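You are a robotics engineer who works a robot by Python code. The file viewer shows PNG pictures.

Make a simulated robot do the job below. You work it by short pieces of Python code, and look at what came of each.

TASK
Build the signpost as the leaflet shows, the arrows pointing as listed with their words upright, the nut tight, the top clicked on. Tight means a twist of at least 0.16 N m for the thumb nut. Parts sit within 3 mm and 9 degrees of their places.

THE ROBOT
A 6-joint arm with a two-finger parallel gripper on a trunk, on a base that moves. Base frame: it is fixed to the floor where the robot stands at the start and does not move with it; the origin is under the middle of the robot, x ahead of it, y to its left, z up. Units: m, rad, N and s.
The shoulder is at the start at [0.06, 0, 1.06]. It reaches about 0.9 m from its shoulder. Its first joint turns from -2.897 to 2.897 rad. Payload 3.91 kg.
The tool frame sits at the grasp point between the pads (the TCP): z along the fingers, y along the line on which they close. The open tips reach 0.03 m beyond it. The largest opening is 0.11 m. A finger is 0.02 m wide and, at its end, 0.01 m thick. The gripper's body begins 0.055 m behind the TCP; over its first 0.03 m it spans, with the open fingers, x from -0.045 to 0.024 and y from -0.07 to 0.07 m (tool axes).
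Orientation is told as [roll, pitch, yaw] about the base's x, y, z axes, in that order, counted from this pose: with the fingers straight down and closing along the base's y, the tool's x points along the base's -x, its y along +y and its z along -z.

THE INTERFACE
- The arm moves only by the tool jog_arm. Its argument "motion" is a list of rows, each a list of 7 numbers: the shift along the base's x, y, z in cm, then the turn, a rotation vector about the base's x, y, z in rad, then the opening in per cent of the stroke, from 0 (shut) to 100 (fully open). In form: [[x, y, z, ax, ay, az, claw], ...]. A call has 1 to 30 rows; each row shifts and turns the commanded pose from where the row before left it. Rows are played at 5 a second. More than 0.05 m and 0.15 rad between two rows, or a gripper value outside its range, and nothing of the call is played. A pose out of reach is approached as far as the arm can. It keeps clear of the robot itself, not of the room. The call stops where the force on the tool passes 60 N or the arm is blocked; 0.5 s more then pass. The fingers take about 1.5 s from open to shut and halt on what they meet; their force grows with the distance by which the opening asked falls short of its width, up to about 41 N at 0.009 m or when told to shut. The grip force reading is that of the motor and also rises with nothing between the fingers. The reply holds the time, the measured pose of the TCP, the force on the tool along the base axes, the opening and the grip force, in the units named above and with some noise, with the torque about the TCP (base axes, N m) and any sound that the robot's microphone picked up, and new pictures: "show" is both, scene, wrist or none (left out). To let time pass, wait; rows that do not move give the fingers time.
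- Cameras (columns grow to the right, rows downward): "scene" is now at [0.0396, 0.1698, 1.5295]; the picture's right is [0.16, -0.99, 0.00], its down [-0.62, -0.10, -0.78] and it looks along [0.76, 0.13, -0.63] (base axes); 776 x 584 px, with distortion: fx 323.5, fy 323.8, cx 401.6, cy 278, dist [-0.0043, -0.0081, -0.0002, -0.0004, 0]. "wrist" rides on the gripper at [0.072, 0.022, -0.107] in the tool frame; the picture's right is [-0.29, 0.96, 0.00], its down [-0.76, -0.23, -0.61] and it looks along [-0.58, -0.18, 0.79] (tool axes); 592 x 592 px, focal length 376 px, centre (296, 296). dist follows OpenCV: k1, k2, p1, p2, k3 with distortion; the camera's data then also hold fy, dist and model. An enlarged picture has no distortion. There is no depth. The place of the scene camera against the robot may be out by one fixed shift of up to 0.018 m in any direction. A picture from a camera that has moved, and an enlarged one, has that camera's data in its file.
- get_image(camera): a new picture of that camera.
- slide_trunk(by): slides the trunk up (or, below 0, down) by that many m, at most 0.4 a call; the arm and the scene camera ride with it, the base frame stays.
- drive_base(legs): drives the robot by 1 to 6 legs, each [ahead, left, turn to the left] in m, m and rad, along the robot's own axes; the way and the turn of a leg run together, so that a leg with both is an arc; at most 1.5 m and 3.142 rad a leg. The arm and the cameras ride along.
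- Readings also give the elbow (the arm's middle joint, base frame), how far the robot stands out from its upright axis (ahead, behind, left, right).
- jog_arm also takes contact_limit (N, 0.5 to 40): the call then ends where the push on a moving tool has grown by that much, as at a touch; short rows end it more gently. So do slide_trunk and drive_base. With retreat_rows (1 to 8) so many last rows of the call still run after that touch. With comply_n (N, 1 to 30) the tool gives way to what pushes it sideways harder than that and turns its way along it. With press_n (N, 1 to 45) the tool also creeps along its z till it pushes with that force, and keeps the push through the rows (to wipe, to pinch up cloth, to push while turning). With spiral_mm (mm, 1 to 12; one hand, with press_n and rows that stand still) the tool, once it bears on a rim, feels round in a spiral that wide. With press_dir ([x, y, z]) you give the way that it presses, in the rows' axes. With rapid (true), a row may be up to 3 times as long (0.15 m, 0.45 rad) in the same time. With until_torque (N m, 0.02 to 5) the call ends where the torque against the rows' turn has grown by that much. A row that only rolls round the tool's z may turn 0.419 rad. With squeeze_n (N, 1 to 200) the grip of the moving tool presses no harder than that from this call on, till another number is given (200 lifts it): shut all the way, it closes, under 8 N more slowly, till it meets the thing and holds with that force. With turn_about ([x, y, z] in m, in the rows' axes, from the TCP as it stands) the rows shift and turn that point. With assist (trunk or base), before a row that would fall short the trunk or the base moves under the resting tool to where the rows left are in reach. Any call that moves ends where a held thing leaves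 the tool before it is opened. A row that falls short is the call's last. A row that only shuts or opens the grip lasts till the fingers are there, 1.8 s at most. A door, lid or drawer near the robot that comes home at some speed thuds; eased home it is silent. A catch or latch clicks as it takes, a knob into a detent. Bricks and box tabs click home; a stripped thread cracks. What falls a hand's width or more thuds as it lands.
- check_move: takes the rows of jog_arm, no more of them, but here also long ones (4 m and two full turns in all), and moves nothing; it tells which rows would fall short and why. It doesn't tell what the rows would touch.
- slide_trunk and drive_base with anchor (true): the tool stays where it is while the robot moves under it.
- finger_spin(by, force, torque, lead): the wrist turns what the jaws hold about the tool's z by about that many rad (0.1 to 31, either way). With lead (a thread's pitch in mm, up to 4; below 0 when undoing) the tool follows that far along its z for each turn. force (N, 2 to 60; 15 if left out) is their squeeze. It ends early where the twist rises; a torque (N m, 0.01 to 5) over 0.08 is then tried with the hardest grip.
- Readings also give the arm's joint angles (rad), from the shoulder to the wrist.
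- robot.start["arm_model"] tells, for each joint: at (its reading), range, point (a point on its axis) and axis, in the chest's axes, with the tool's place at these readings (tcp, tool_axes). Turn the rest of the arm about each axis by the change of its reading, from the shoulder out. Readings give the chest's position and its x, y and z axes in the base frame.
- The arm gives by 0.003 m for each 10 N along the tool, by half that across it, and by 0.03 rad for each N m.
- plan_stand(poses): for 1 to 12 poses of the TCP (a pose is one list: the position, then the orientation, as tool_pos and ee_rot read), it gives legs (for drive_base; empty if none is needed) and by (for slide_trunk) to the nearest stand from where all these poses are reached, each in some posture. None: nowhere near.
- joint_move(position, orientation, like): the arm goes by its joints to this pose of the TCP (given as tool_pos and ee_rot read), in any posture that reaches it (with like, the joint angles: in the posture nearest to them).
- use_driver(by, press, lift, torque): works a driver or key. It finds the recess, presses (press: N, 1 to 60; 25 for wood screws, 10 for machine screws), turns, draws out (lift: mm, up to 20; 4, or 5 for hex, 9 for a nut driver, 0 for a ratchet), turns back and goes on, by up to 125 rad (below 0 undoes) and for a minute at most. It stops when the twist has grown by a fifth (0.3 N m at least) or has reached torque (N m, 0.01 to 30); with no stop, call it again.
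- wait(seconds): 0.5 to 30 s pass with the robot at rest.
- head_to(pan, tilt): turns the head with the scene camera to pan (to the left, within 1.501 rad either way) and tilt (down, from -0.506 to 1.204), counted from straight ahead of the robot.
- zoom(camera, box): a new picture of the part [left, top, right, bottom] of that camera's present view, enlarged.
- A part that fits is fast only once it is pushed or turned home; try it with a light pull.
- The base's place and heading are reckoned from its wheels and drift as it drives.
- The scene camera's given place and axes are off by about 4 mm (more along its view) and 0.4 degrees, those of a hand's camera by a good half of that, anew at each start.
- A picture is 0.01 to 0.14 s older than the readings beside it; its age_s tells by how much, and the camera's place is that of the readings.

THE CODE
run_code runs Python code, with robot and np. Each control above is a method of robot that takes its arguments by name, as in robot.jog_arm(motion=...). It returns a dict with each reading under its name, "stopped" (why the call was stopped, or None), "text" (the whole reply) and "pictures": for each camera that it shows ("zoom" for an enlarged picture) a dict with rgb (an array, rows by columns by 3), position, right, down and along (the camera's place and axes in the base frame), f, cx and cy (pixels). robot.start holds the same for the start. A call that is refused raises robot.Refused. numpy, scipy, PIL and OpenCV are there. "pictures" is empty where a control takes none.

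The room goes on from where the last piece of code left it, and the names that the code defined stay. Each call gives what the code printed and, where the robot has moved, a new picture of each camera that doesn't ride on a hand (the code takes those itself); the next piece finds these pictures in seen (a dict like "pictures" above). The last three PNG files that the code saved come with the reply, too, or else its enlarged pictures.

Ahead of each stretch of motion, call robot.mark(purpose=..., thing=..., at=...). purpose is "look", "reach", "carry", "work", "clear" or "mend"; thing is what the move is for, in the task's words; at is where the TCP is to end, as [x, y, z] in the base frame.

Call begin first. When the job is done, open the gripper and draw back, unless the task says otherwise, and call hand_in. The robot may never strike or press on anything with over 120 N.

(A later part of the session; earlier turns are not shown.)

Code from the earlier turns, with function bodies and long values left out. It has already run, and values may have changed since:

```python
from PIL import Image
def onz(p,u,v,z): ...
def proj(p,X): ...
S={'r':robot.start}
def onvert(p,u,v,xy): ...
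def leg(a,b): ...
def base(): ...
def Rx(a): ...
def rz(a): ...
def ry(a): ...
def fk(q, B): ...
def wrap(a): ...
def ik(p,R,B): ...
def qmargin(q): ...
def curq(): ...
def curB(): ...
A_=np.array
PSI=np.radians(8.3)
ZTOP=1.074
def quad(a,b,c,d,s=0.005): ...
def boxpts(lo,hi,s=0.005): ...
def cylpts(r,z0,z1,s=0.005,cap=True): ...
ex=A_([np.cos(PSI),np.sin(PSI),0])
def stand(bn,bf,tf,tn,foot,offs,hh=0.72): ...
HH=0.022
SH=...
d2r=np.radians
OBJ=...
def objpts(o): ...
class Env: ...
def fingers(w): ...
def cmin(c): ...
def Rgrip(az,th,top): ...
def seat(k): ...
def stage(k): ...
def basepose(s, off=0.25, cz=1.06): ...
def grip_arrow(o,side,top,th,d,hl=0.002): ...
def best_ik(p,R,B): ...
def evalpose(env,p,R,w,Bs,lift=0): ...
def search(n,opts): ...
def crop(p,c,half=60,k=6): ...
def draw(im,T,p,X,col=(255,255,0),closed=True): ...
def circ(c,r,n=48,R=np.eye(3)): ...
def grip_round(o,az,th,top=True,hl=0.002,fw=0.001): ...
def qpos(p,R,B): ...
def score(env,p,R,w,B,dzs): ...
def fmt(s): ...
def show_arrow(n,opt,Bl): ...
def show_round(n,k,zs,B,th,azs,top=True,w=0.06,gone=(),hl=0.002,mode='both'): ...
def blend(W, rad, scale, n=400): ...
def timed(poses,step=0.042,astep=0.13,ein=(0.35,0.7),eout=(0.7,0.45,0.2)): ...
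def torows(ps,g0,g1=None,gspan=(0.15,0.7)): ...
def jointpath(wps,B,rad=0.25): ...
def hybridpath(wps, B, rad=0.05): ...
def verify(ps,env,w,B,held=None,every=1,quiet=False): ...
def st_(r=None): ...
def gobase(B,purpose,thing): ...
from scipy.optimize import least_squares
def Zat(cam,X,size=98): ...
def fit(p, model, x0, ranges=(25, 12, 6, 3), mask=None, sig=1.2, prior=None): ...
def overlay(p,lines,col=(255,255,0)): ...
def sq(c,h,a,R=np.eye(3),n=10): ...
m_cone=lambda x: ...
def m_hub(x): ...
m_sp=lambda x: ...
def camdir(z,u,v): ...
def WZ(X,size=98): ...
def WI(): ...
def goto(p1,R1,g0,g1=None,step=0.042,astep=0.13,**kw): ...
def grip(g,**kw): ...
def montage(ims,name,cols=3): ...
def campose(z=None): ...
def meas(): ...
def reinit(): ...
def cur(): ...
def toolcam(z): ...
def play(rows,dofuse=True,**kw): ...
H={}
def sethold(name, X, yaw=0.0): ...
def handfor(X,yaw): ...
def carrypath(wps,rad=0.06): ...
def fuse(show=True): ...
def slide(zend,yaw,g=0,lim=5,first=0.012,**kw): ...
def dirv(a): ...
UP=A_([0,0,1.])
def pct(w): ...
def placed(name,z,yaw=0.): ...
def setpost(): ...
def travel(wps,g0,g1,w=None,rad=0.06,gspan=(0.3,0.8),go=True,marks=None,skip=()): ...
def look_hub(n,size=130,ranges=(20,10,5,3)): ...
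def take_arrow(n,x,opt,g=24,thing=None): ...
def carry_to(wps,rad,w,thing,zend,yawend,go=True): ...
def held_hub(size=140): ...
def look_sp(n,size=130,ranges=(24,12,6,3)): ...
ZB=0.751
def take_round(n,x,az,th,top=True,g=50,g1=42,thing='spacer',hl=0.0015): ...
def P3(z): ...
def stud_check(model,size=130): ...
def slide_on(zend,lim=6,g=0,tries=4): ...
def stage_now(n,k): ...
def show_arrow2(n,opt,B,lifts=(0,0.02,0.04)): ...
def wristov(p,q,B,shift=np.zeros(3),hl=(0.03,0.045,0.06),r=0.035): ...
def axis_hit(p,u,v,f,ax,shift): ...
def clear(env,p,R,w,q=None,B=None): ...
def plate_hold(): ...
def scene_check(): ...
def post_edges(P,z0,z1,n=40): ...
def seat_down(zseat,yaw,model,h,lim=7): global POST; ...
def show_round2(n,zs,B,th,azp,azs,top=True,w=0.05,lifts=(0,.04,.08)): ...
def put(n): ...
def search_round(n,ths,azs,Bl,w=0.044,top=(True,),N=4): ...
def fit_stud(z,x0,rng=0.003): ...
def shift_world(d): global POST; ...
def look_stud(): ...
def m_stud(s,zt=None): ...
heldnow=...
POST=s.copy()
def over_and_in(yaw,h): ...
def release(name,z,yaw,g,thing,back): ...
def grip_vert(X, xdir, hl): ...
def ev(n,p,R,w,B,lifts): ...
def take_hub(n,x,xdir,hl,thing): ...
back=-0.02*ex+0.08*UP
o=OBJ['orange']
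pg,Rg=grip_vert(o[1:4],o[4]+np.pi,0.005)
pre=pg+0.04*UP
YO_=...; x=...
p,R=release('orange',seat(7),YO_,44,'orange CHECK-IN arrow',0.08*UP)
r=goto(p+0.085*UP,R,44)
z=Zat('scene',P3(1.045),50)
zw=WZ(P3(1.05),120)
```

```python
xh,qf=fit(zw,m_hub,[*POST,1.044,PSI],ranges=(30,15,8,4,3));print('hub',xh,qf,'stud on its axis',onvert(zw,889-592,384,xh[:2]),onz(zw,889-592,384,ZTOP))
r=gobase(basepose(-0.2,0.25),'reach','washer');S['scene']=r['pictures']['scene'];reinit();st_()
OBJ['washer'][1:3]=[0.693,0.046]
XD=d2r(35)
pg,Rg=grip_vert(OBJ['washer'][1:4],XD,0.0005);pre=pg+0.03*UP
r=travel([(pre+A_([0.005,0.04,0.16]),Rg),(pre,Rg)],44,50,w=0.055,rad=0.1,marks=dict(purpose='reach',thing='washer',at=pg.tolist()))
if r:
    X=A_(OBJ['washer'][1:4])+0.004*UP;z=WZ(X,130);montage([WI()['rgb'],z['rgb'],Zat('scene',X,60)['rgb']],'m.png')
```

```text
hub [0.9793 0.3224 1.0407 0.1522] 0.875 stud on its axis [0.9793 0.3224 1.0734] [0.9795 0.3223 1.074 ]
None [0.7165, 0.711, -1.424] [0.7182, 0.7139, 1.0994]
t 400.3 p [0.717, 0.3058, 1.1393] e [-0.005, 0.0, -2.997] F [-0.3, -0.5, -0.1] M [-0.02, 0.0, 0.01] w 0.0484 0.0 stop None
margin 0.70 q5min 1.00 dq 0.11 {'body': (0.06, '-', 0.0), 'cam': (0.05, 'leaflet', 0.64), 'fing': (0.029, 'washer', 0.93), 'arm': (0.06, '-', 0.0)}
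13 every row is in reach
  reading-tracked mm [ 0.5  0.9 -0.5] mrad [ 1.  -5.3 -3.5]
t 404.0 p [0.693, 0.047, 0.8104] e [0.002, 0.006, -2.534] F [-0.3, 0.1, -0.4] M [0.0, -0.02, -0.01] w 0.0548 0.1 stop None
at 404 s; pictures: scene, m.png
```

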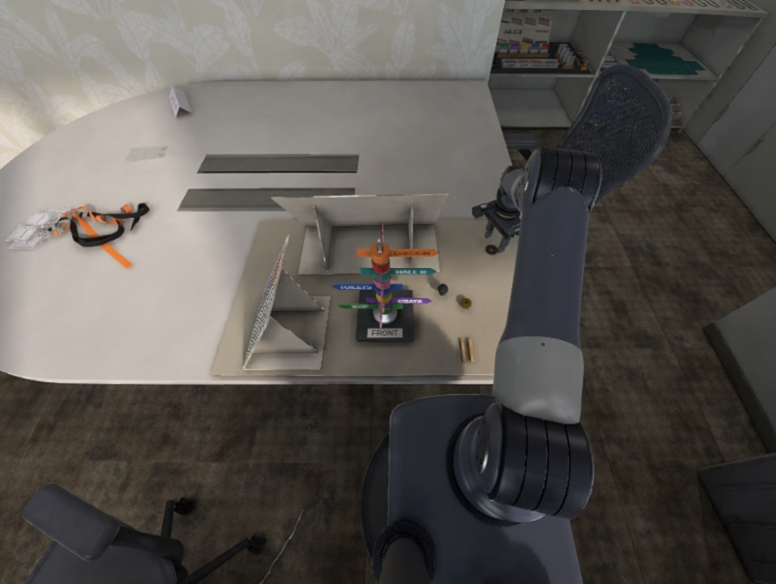

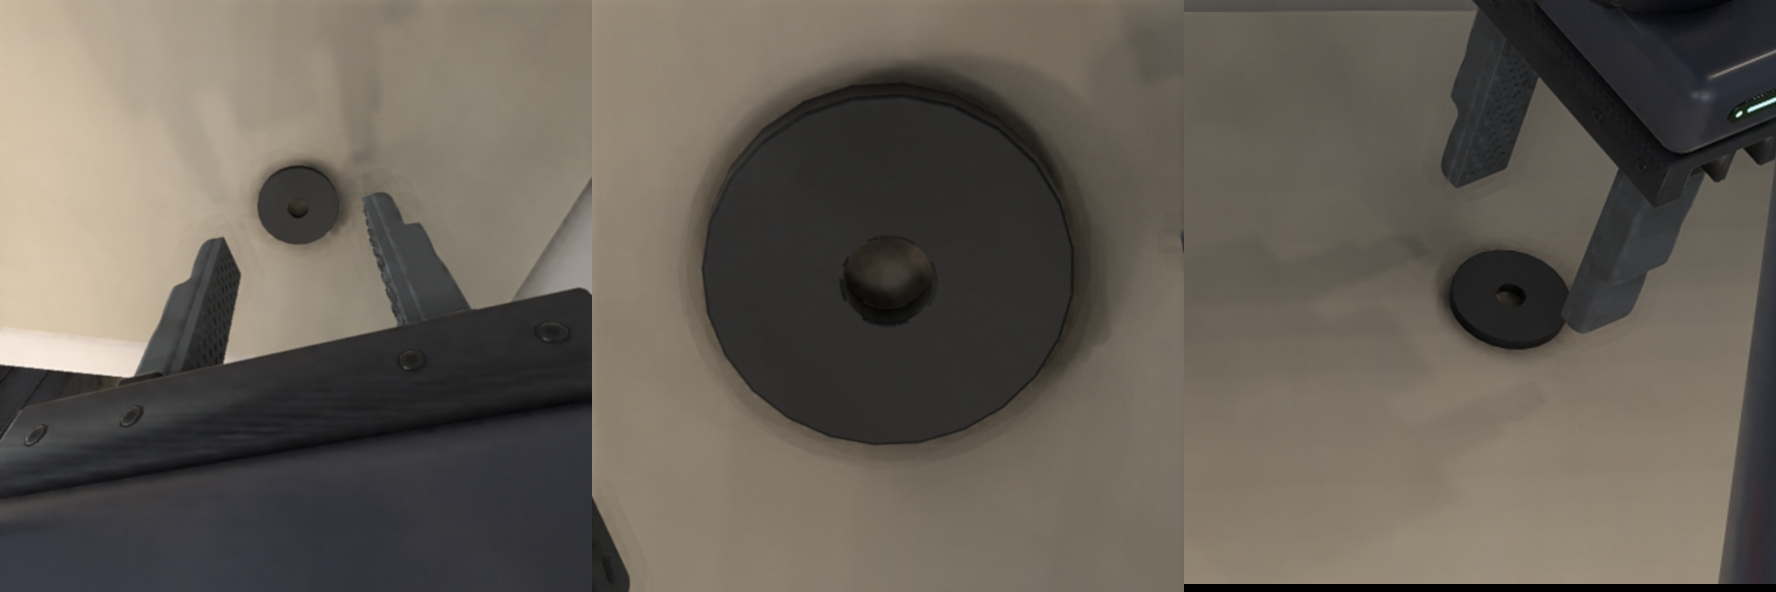

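```python
HW=0.004;SH['washer']=cylpts(0.019,0,HW)
m_w=lambda x:[circ(x[:3],0.0189),circ(x[:3],0.0046,24)]
xw,qf=fit(z,m_w,onz(z,888-592,279,ZB+HW),ranges=(10,5,3));print(xw,qf,onz(z,888-592,279,ZB+HW));im0=overlay(z,m_w(xw))
xw=onz(z,*proj(z,xw)[0],ZB+HW) if abs(xw[2]-ZB-HW)>0.003 else xw
OBJ['washer'][1:4]=[xw[0],xw[1],xw[2]-HW]
pg,Rg=grip_vert(OBJ['washer'][1:4],XD,0.0)
r=goto(pg+0.005*UP,Rg,50,44);st_()
r=play([[0,0,-0.15,0,0,0,44]]*5,contact_limit=2.5);st_()
print('tips at',cur()[0][2]-0.03,'board by camera',OBJ['washer'][3])
z=WZ(xw,150);x2,qf=fit(z,m_w,xw,ranges=(16,8,4,3));print(x2,qf)
montage([im0,overlay(z,m_w(x2)),Zat('scene',xw,50)['rgb']],'m.png')
```

```text
[0.6943 0.0469 0.7542] 0.7777777777777778 [0.695 0.047 0.755]
  reading-tracked mm [-0.7 -0.3 -0. ] mrad [2.5 6.5 5.3]
t 404.9 p [0.6932, 0.0462, 0.7859] e [-0.006, -0.003, -2.526] F [0.1, 0.9, -0.1] M [-0.02, 0.01, 0.0] w 0.0488 0.0 stop None
STOPPED stopped in row 5: the force on the tool changed by as much as was asked; the commanded pose now lies on the row's line, as far along as the tool got
t 406.7 p [0.6942, 0.0468, 0.7801] e [-0.006, -0.003, -2.526] F [0.0, 0.2, -0.5] M [0.02, -0.01, 0.0] w 0.0488 0.1 stop stopped in row 5: the force on the tool changed by as much as was asked; the commanded pose now lies on the row's line, as far along as the tool got
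tips at 0.7504266441064668 board by camera 0.7501618472713124
[0.6942 0.0465 0.7547] 0.8055555555555556
at 407 s; pictures: scene, m.png
```

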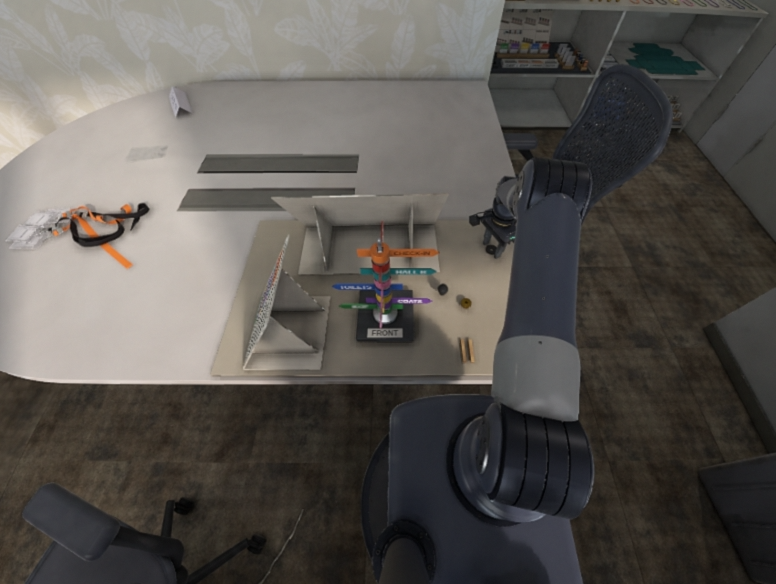

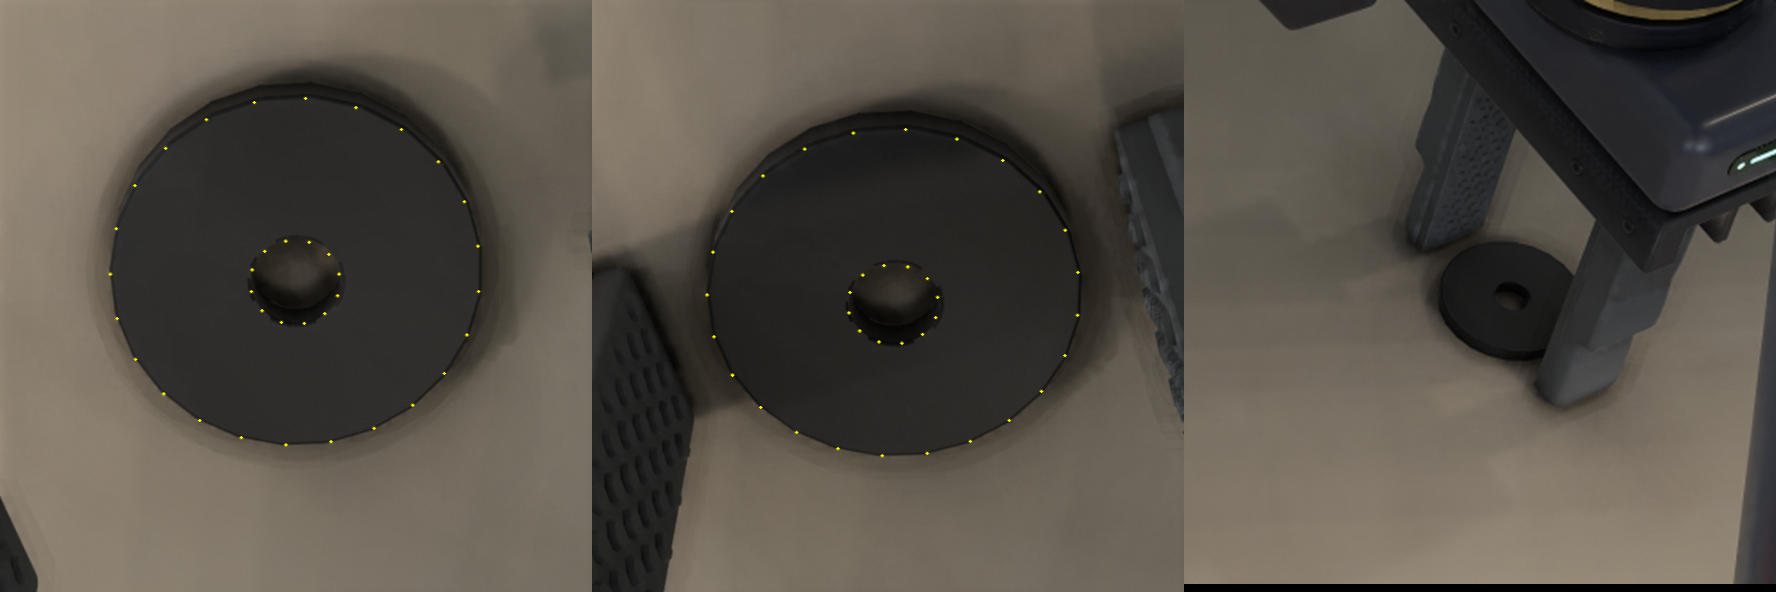

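```python
r=grip(0);st_();fuse()
m_w=lambda x:[circ(x[:3],0.019),circ(x[:3],0.0049,24)]
z=WZ(x2,150);x3,qf=fit(z,m_w,x2,ranges=(16,8,4,3));print(x3,qf)
sethold('washer',x3-HW*UP,XD);print(H['c'])
def held_round(model,h,size=150):
    X=heldnow()[0]+h*UP;z=WZ(X,size);x,qf=fit(z,model,X,ranges=(12,6,3));print('held moved mm',((x-X)*1000).round(1),'q',qf);return x,qf,z
if 0.033<S['r']['grip_width']<0.039:
    X0,y0=heldnow()
    r=carry_to([(X0+0.04*UP,y0),(A_([0.72,0.16,1.04]),y0),(P3(ZTOP+0.02)-0.11*dirv(XD),y0),(P3(ZTOP+0.008)-0.03*dirv(XD),y0)],[0.03,0.09,0.06],0.038,'washer',1.041,y0)
    if r:
        x,qf,zh=held_round(m_w,HW);s,q,im=look_stud()
        montage([WI()['rgb'],overlay(zh,m_w(x)),im],'m.png')
```

```text
t 407.4 p [0.6943, 0.0471, 0.7802] e [-0.006, -0.004, -2.525] F [-0.5, 1.4, 1.5] M [-0.06, 0.01, 0.0] w 0.0339 40.9 stop None
  reading-tracked mm [0.1 0.3 0.2] mrad [0.3 0.6 0.5]
[0.6937 0.0465 0.7543] 0.6805555555555556
[-0.0005 -0.0003  0.0302]
margin 0.69 q5min 0.96 dq 0.11 {'body': (0.06, '-', 0.0), 'cam': (0.039, 'leaflet', 0.22), 'fing': (0.025, 'post', 0.94), 'arm': (0.06, '-', 0.0), 'held': (0.011, 'post', 0.94)}
17 every row is in reach
  reading-tracked mm [ 0.3 -1.2 -0.7] mrad [-0.4  0.2  0.2]
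t 411.7 p [0.9555, 0.3038, 1.1113] e [-0.006, -0.004, -2.525] F [0.3, 0.4, -0.3] M [-0.01, -0.01, 0.0] w 0.0339 40.9 stop None
held moved mm [ 0.  0. -0.] q 0.6944444444444444
stud [0.9799 0.3238] 1.2752608112332937 moved [0.9 1.7]
at 412 s; pictures: scene, m.png
```

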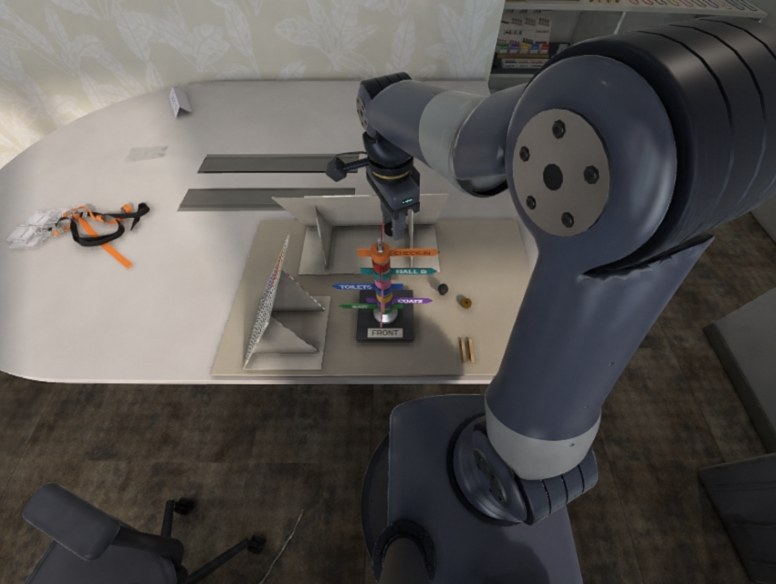

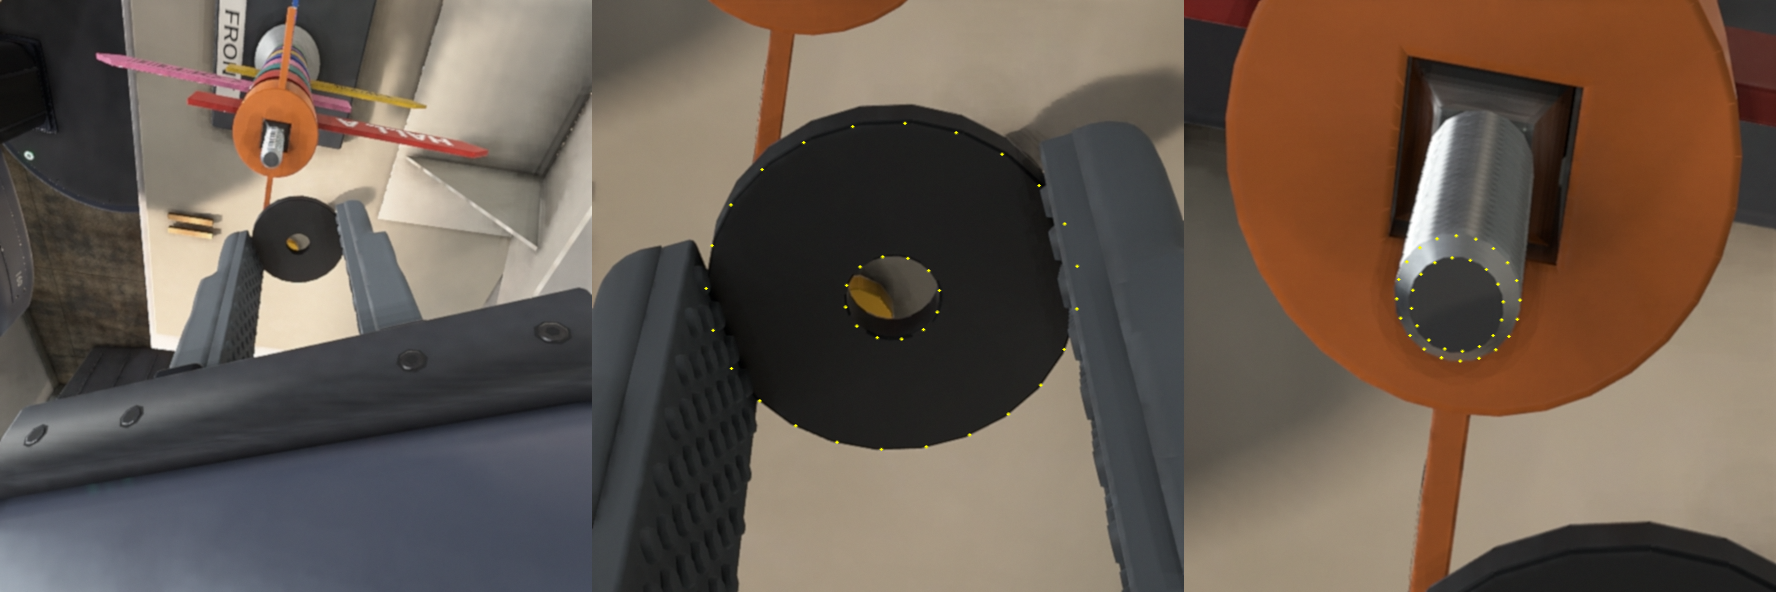

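```python
zq=WZ(P3(1.041),120);xh,qf=fit(zq,m_hub,[*s,1.041,PSI],ranges=(20,10,5,3));print('hub',xh,qf)
zt=WZ(P3(1.068),98);top=onvert(zt,*proj(zt,[*s,ZTOP])[0],xh[:2]);print('stud on hub axis',top)
ZT=xh[2]+0.0327;s2_=onz(zt,*proj(zt,[*s,ZTOP])[0],ZT);print(s2_)
ZTOP=float(ZT);POST=s2_[:2].copy();setpost()
X0,y0=heldnow()
ps=timed(carrypath([(A_([*POST,X0[2]]),y0),(P3(ZTOP+0.0015),y0)],0.008),step=0.02)
r=play(torows(ps,0));st_()
x,qf,zh=held_round(m_w,HW,98);s,q=fit_stud(zh,POST,0.002);print(x,s,q,(s-x[:2])*1000)
zs=Zat('scene',P3(1.074),50)
montage([overlay(zh,m_w(x)+m_stud(s)),np.clip(zh['rgb']*2.0,0,255).astype(np.uint8),zs['rgb']],'m.png')
```

```text
hub [0.9801 0.3237 1.0421 0.1515] 0.9204545454545454
stud on hub axis [0.9801 0.3238 1.0744]
[0.9802 0.3238 1.0748]
  reading-tracked mm [ 0.5  0.5 -0.8] mrad [-0.6  0.9 -0.3]
t 412.8 p [0.9817, 0.3244, 1.1052] e [-0.006, -0.004, -2.525] F [0.3, -0.1, -0.2] M [-0.04, 0.01, -0.03] w 0.0339 40.6 stop None
held moved mm [ 0.  -0.   0.1] q 0.6805555555555556
[0.9803 0.3239 1.0801] [0.9782 0.3225] 0.41025801391222927 [-2.1219 -1.3933]
at 413 s; pictures: scene, m.png
```

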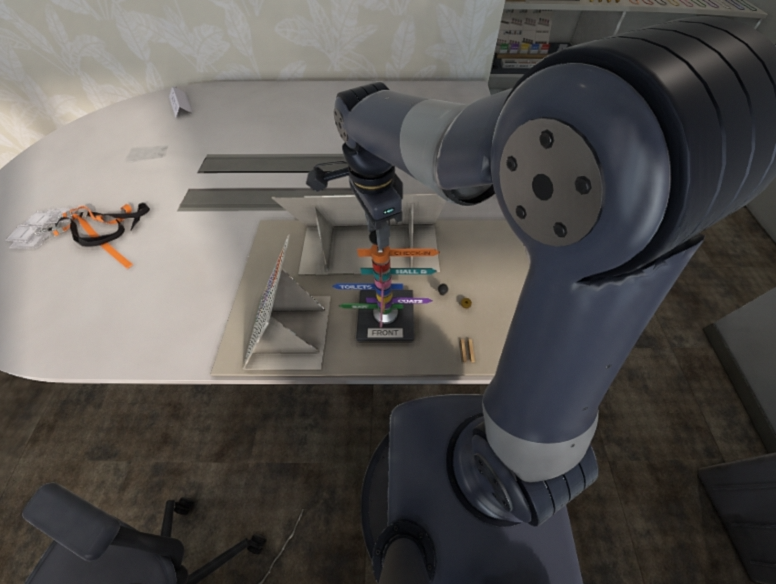

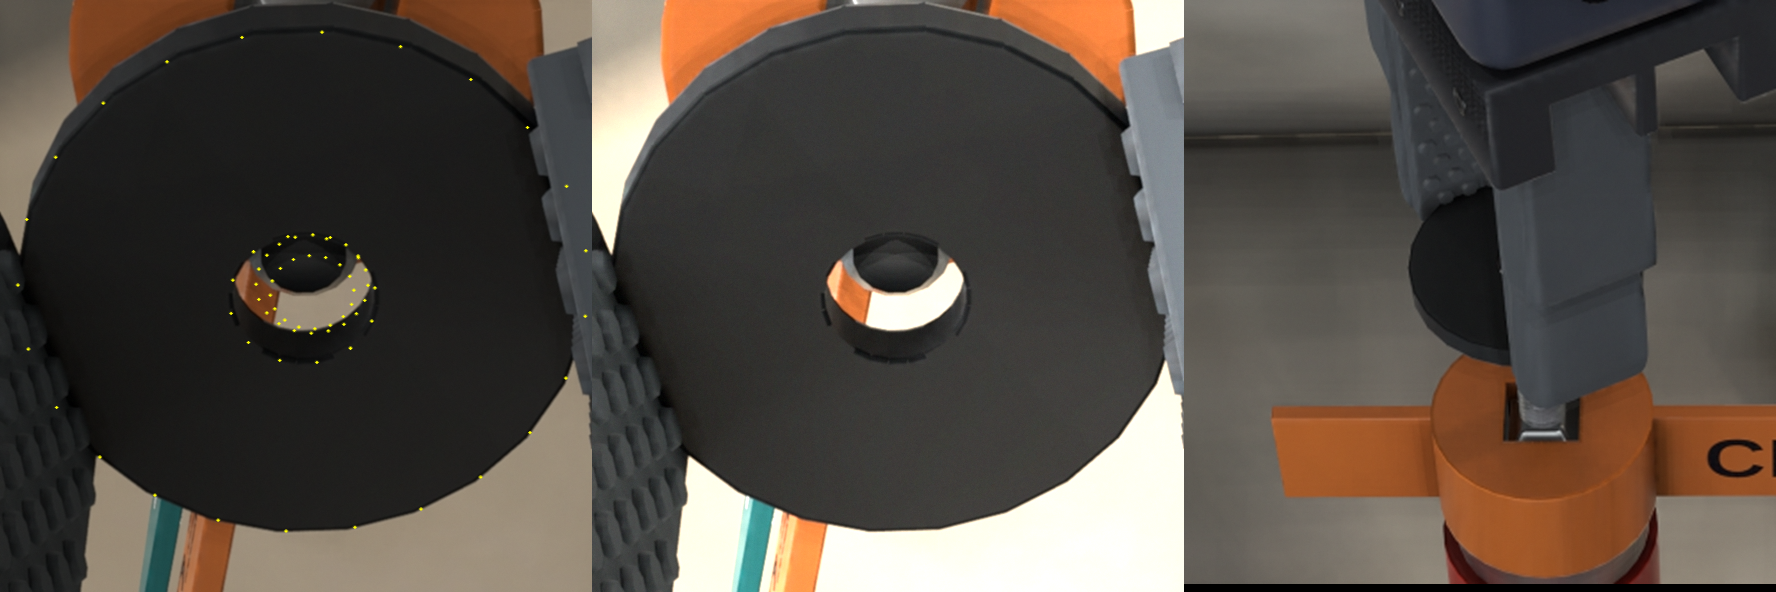

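```python
print(proj(zh,P3(ZTOP)))
ZH=ZTOP-0.0327
X,y=heldnow();dz=ZH-0.002-X[2]
r=play([[0,0,float(dz*100/3),0,0,0,0]]*3,contact_limit=4);st_();print(heldnow(),ZH)
montage([WZ(P3(ZH+0.01),160)['rgb'],Zat('scene',P3(1.05),50)['rgb']],'m.png')
```

```text
[[303.0309 262.6973]]
STOPPED stopped in row 3: the force on the tool changed by as much as was asked; the commanded pose now lies on the row's line, as far along as the tool got
t 415.1 p [0.9795, 0.3242, 1.0706] e [-0.006, -0.002, -2.526] F [0.2, -0.5, 3.0] M [0.0, -0.01, 0.01] w 0.0339 40.8 stop stopped in row 3: the force on the tool changed by as much as was asked; the commanded pose now lies on the row's line, as far along as the tool got
(array([0.9793, 0.3244, 1.0409]), np.float64(0.6107605450433712)) 1.0420527911782076
at 415 s; pictures: scene, m.png
```

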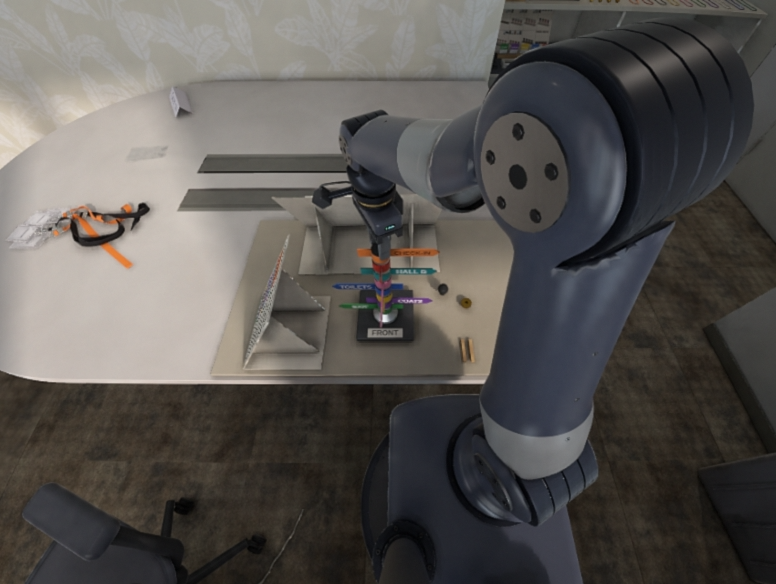

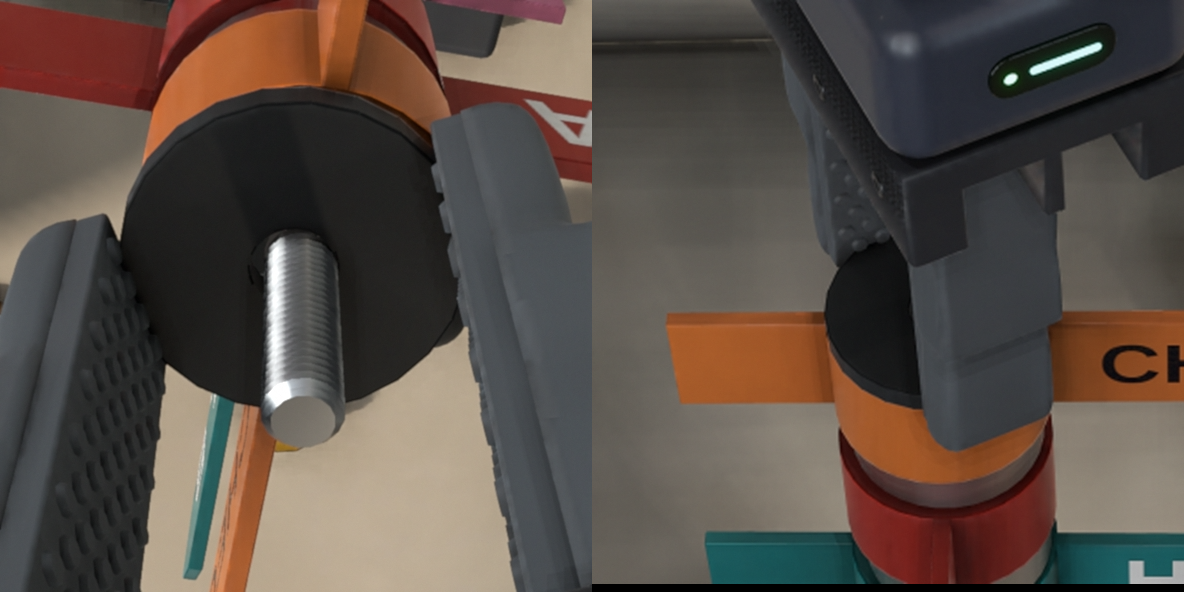

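```python
p,R=release('washer',ZH,0,43,'washer',0.06*UP)
HN=0.010;SH['nut']=cylpts(0.015,0,HN)
XD=d2r(10)
pg,Rg=grip_vert(OBJ['nut'][1:4],XD,0.002);pre=pg+0.035*UP
r=travel([(p+0.065*UP,R),(A_([0.755,0.25,1.125]),Rg),(pre+A_([-0.012,-0.005,0.12]),Rg),(pre,Rg)],43,43,w=0.048,rad=0.06,marks=dict(purpose='reach',thing='thumb nut',at=pg.tolist()))
if r:
    X=A_(OBJ['nut'][1:4])+HN*UP;z=WZ(X,110);montage([WI()['rgb'],z['rgb'],Zat('scene',P3(1.055),45)['rgb']],'m.png')
```

```text
margin 0.69 q5min 0.47 dq 0.11 {'body': (0.051, 'post', 0.0), 'cam': (0.051, 'teal', 0.89), 'fing': (0.004, 'orange', 0.0), 'arm': (0.06, '-', 0.0)}
17 every row is in reach
  reading-tracked mm [ 0.  -0.3  0.2] mrad [-1.5  0.8  3.2]
t 419.6 p [0.7634, 0.2531, 0.8181] e [0.001, 0.0, -2.965] F [0.6, 0.4, 0.5] M [-0.01, 0.0, 0.01] w 0.0472 0.1 stop None
at 420 s; pictures: scene, m.png
```

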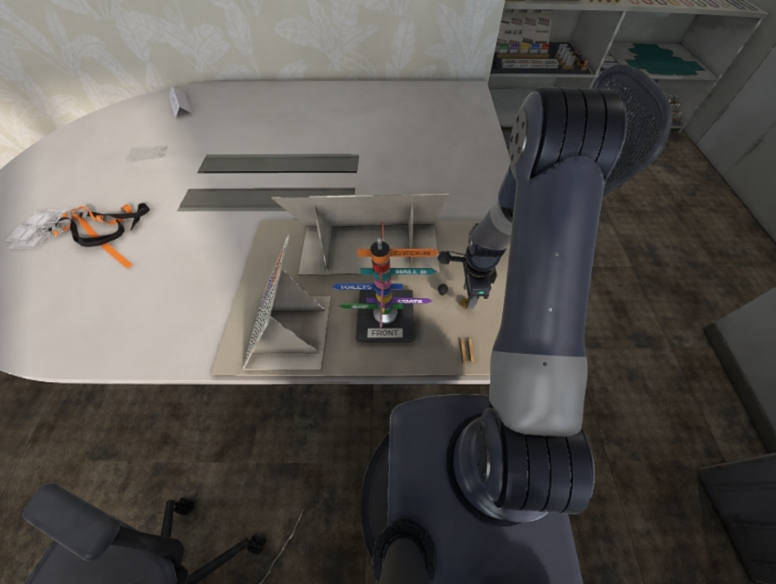

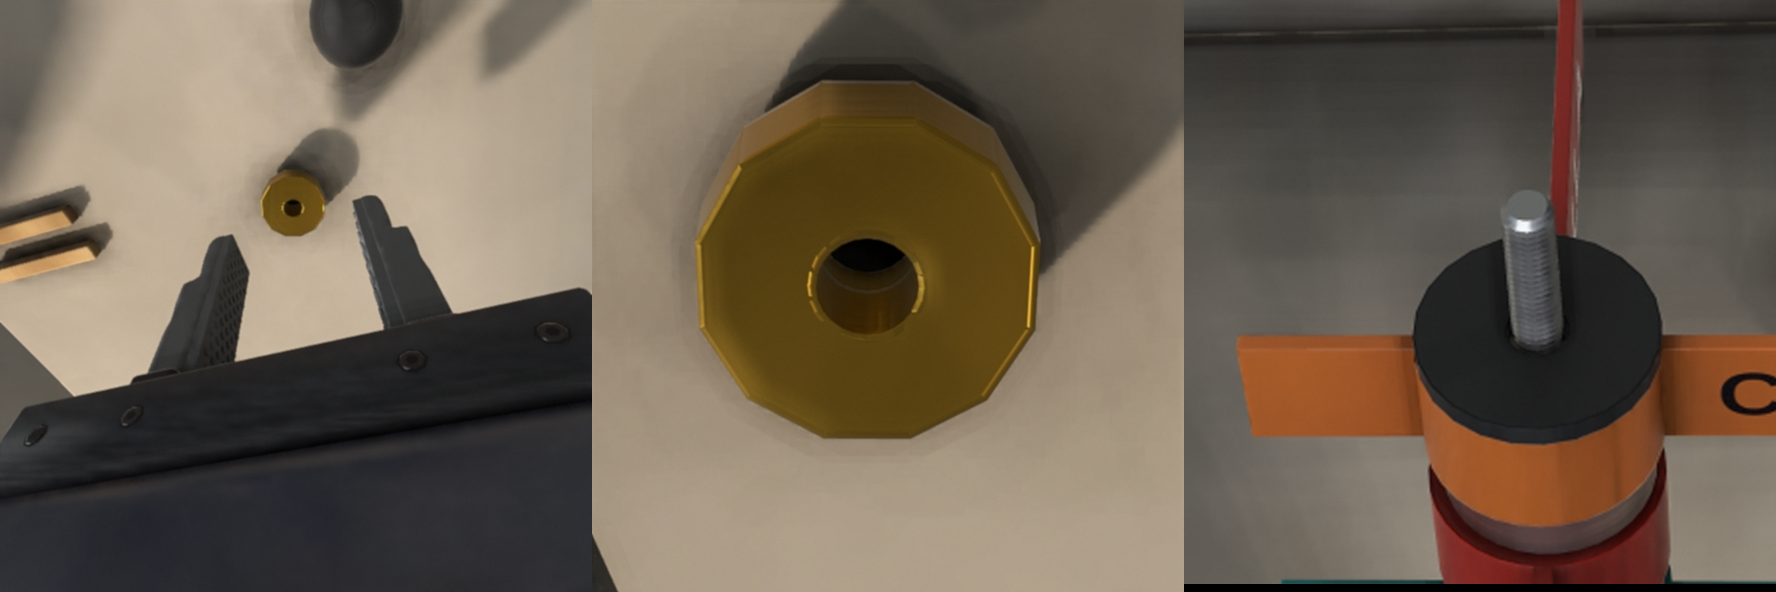

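```python
C12=[(227,117),(323,118),(404,166),(448,244),(441,332),(393,400),(320,438),(232,438),(156,400),(109,330),(104,244),(148,165)]
P=A_([onz(z,u,v,0.7605) for u,v in C12]);c=P.mean(0);d=P-c;rad=np.linalg.norm(d,axis=1);ph=np.angle(np.mean(np.exp(12j*np.arctan2(d[:,1],d[:,0]))))/12
print(c,rad.round(4),np.degrees(ph))
RN=0.015
def m_nut(x):
    V=[A_(x[:3])+RN*dirv(x[3]+k*np.pi/6) for k in range(13)]
    return [np.linspace(V[k],V[k+1],8)[1:-1] for k in range(12)]
xn,qf=fit(z,m_nut,[*c,ph],ranges=(6,4,3));print(xn,qf,np.degrees(xn[3]))
fl=xn[3]+np.pi/12;XD=fl+np.round((d2r(5)-fl)/(np.pi/6))*np.pi/6;print(np.degrees(XD))
print('hole r',np.linalg.norm(onz(z,226,287,xn[2])-onz(z,326,287,xn[2]))/2)
Image.fromarray(overlay(z,m_nut(xn))).save('m.png')
```

```text
[0.7646 0.2544 0.7605] [0.0155 0.0154 0.0153 0.0153 0.0152 0.0152 0.0153 0.0153 0.0153 0.0152 0.0152 0.0152] 8.026595817592614
[0.7651 0.2543 0.7619 0.1395] 0.6805555555555556 7.9938651318258955
-7.006134868174103
hole r 0.004308499541196067
at 420 s; pictures: m.png
```

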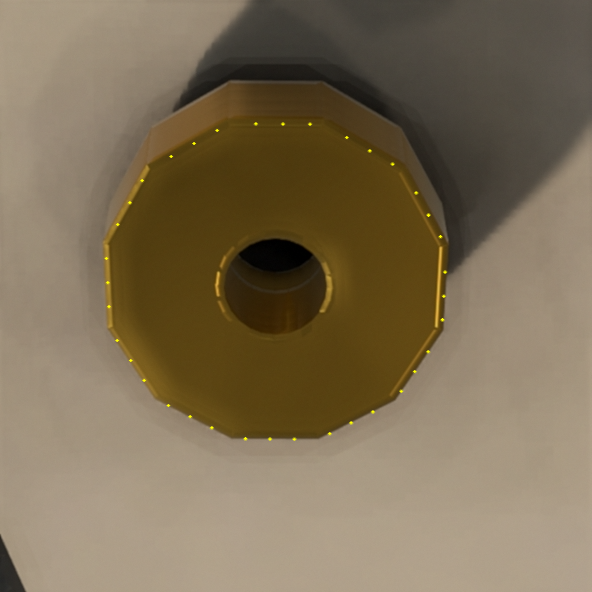

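```python
RN=0.0153;ZN=0.7605
m_nutz=lambda a:m_nut([a[0],a[1],ZN,a[2]])
pg,Rg=grip_vert([c[0],c[1],ZN-HN],XD,0.002)
r=goto(pg,Rg,43,36,contact_limit=4);st_()
z=WZ(c,120);a,qf=fit(z,m_nutz,[c[0],c[1],ph],ranges=(12,6,3));p,R=cur();print(a,qf,'in tool',R.T@(A_([a[0],a[1],ZN])-p));im0=overlay(z,m_nutz(a))
r=grip(0);st_();fuse()
z=WZ(c,120);a,qf=fit(z,m_nutz,a,ranges=(12,6,3));p,R=cur();print(a,qf,'in tool',R.T@(A_([a[0],a[1],ZN])-p))
montage([im0,overlay(z,m_nutz(a)),Zat('scene',c,40)['rgb']],'m.png')
```

```text
reading-tracked mm [ 1.  -0.5 -0.4] mrad [ 0.9  2.8 -2.2]
t 421.4 p [0.7652, 0.2543, 0.7823] e [-0.003, -0.001, 3.017] F [0.0, 0.6, 0.2] M [0.0, 0.04, 0.01] w 0.0391 0.1 stop None
[0.7643 0.2547 0.1295] 0.5277777777777778 in tool [-0.0007 -0.0003  0.0219]
t 421.9 p [0.7643, 0.2547, 0.7836] e [-0.003, -0.003, 3.017] F [-1.1, -1.0, -0.6] M [-0.02, 0.03, -0.05] w 0.0277 41.4 stop None
  reading-tracked mm [-0.6  0.3  0.4] mrad [1.8 0.9 0.1]
[0.765  0.2548 0.1336] 0.6527777777777778 in tool [ 0.0002 -0.0005  0.022 ]
at 422 s; pictures: scene, m.png
```

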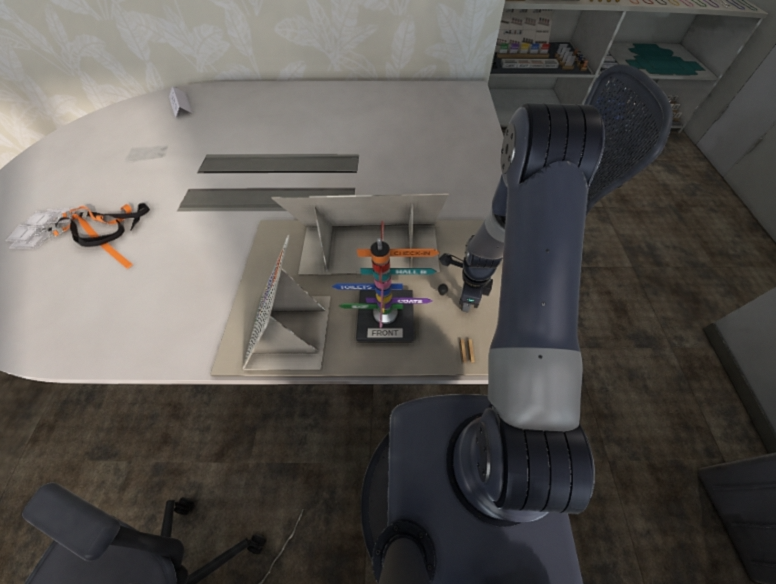

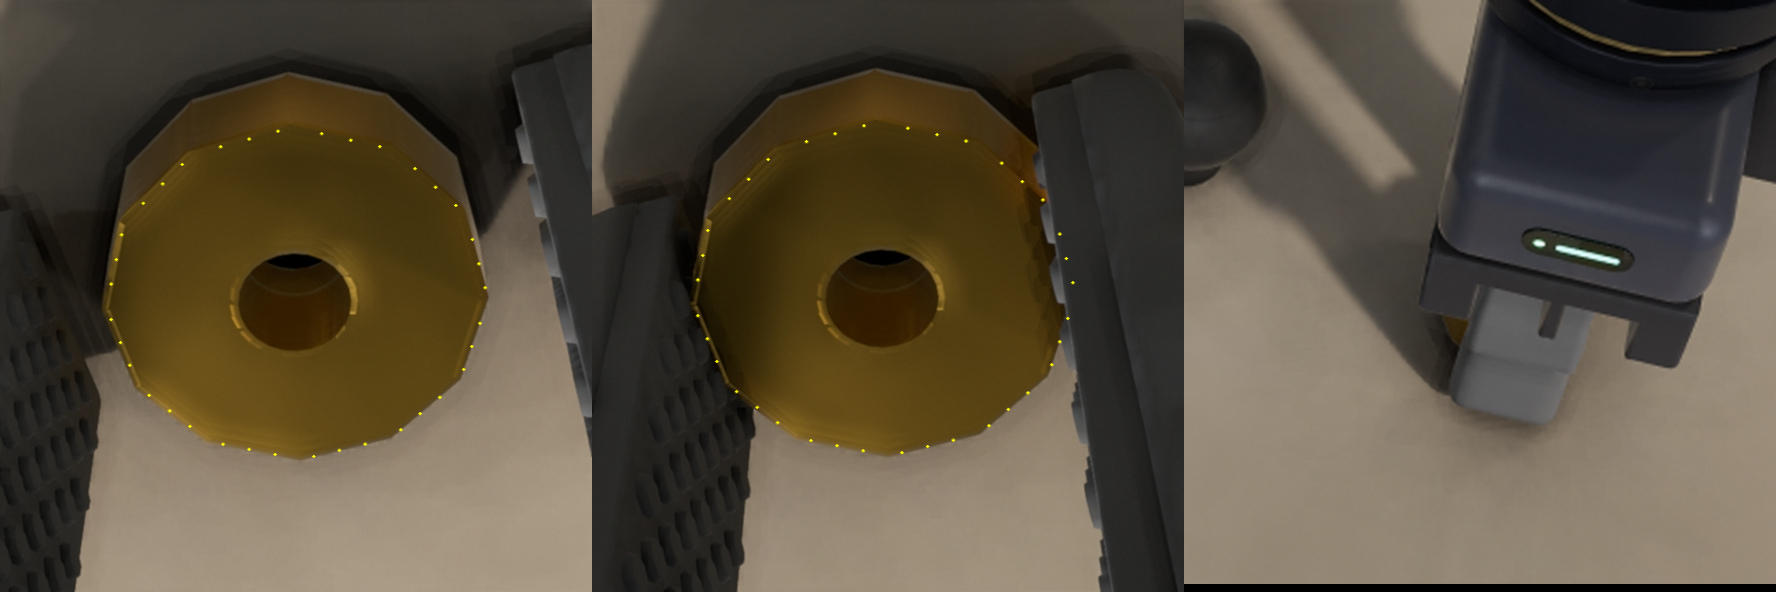

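```python
CC={0:(284,121),2:(446,201),4:(457,377),5:(391,437),6:(297,457),7:(205,441),8:(136,388),9:(103,305),10:(115,221),11:(181,151)}
BOT={0:(284,69),1:(382,88),11:(183,96),10:(122,162)}
p,R=cur()
def resn(x,Rn=None,h=None):
    c=p+R@A_(x[:3]);r_=x[4] if Rn is None else Rn;hh=x[5] if h is None else h;out=[]
    for k,(u,v) in CC.items(): out+=list(proj(z,c+r_*dirv(x[3]-k*np.pi/6)-0.0003*UP)[0]-(u,v))
    for k,(u,v) in BOT.items(): out+=list(proj(z,c+r_*dirv(x[3]-k*np.pi/6)-(hh-0.0003)*UP)[0]-(u,v))
    return A_(out)
for Rn in (0.0148,0.015,0.0153):
    s_=least_squares(lambda x:resn(np.r_[x[:4],0,x[4]],Rn),[0,0,0.021,0.1336,0.01],x_scale=1e-3)
    print(Rn,s_.x,'bottom at tool z',s_.x[2]+s_.x[4],'rms',np.sqrt(np.mean(s_.fun**2)))
```

```text
0.0148 [ 0.0027  0.0002  0.0172 -0.3723  0.01  ] bottom at tool z 0.027202870458744713 rms 3.166625788874949
0.015 [ 0.0017 -0.0001  0.0188 -0.3723  0.0102] bottom at tool z 0.029012368667096312 rms 3.1666257888749465
0.0153 [ 0.0003 -0.0006  0.0214 -0.3723  0.0104] bottom at tool z 0.03172661596955093 rms 3.1666257888750002
at 422 s; pictures: none, as the robot has not moved
```

```python
RN=0.015;HN=0.013;SH['nut']=cylpts(0.015,0,HN)
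p,R=cur();sethold('nut',p+R@A_([0.0017,0,0.0188+HN]),XD)
X0,y0=heldnow();YN=d2r(185);H['y0']=d2r(90)
r=carry_to([(X0+0.05*UP-0.004*ex,y0),(A_([0.745,0.25,0.99]),y0+0.25),(A_([0.80,0.27,1.115]),y0+1.6),(P3(ZTOP+0.055)-0.03*ex,YN-0.2),(P3(ZTOP+0.047),YN)],[0.03,0.06,0.08,0.02],0.03,'thumb nut',ZTOP,YN)
if r:
    s,q,im=look_stud();X=heldnow()[0];z=WZ(X,170)
    montage([im,overlay(z,m_nut([*(X+HN*UP),YN+np.pi/12])),Zat('scene',P3(1.1),80)['rgb']],'m.png')
```

```text
margin 0.62 q5min 0.40 dq 0.12 {'body': (0.057, 'knob', 0.0), 'cam': (0.06, '-', 0.0), 'fing': (0.045, 'knob', 0.0), 'arm': (0.057, 'orange', 0.0), 'held': (0.042, 'knob', 0.0)}
32 every row is in reach
  reading-tracked mm [ 0.4 -0.6 -0.9] mrad [ 3.5  5.4 -5.7]
t 429.1 p [0.9828, 0.3234, 1.1525] e [0.001, 0.002, 0.079] F [-0.7, -0.5, -1.1] M [0.01, 0.01, -0.01] w 0.0276 41.1 stop None
stud [0.9784 0.3233] 1.6903420390953638 moved [-1.8 -0.5]
at 429 s; pictures: scene, m.png
```

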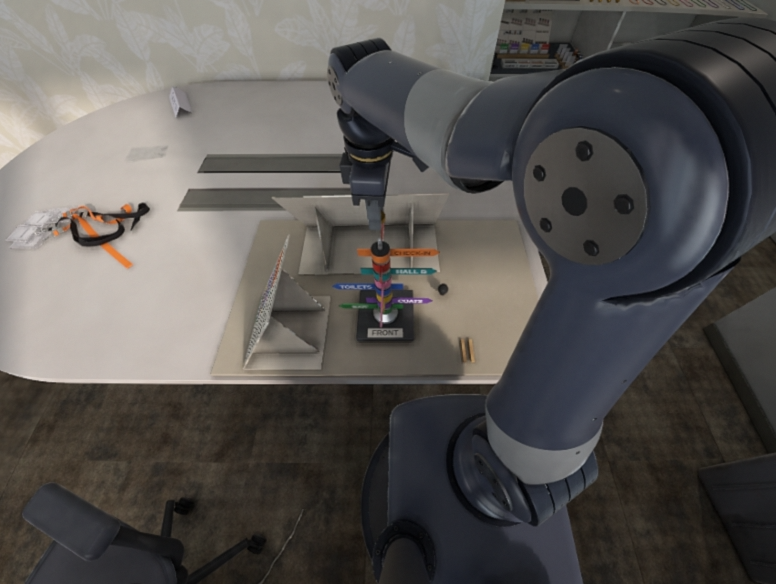

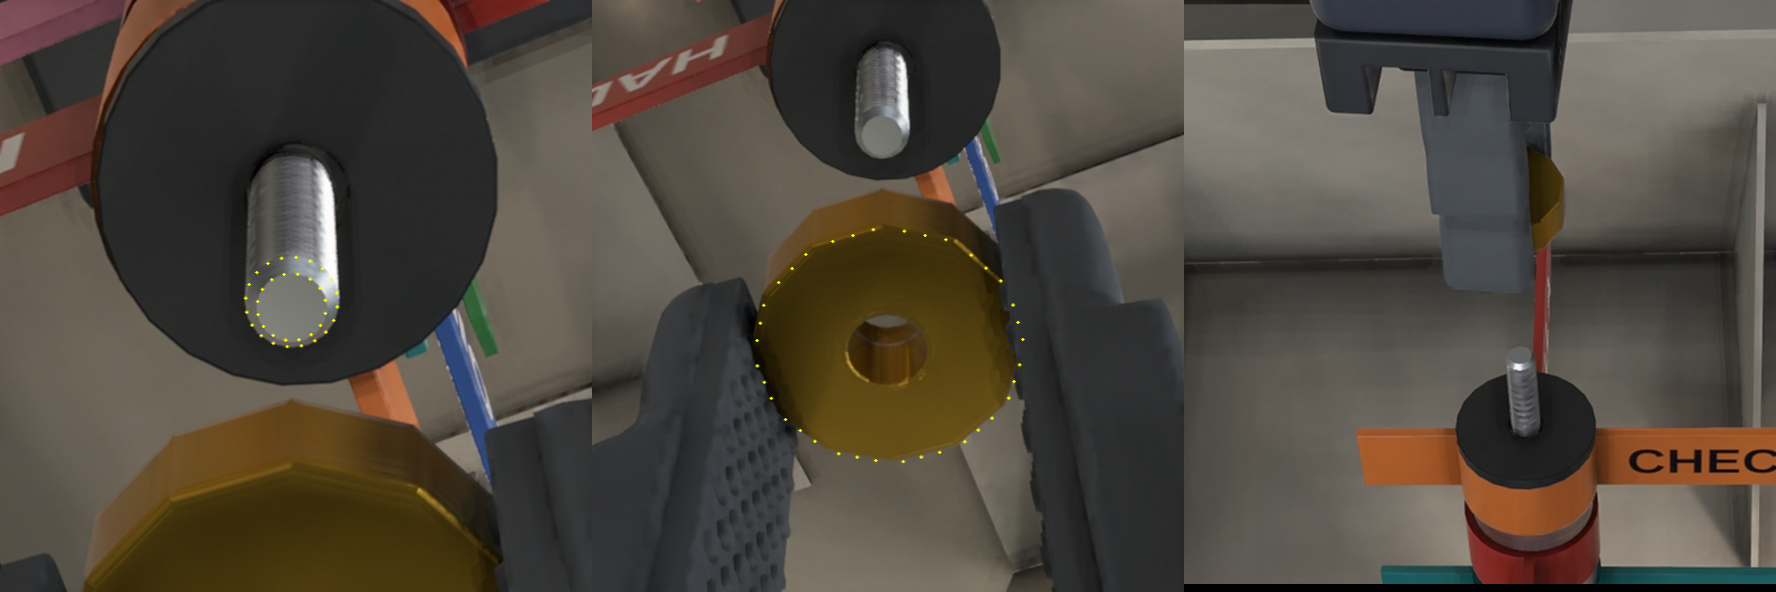

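```python
zw=WZ(P3(ZH+HW),98);xw,qf=fit(zw,lambda x:[circ(x[:3],0.019)],[*s,ZH+HW],ranges=(14,7,3));print('washer',xw,qf,'expected z',ZH+HW)
POST=s.copy()
X0,y0=heldnow()
r=goto(*handfor(P3(ZTOP+0.0015),YN),0,step=0.025);st_()
zs=Zat('scene',P3(1.075),45);zq=WZ(P3(1.068),150)
X=heldnow()[0]
im=overlay(zq,[np.linspace(P3(ZH+HW)+0.0039*d,P3(ZTOP)+0.0039*d,30) for d in (dirv(YN+np.pi/2+0.28),-dirv(YN+np.pi/2+0.28))]+[circ(P3(ZH+HW),0.019)])
montage([im,zs['rgb']],'m.png')
```

```text
washer [0.9771 0.324  1.0492] 0.7916666666666666 expected z 1.0460527911782076
  reading-tracked mm [ 0.7  0.6 -0.5] mrad [-1.7 -2.6  3.3]
t 430.3 p [0.9803, 0.3242, 1.108] e [-0.005, -0.008, 0.089] F [-0.7, 0.6, -0.3] M [-0.04, -0.01, 0.02] w 0.0276 41.3 stop None
at 430 s; pictures: scene, m.png
```

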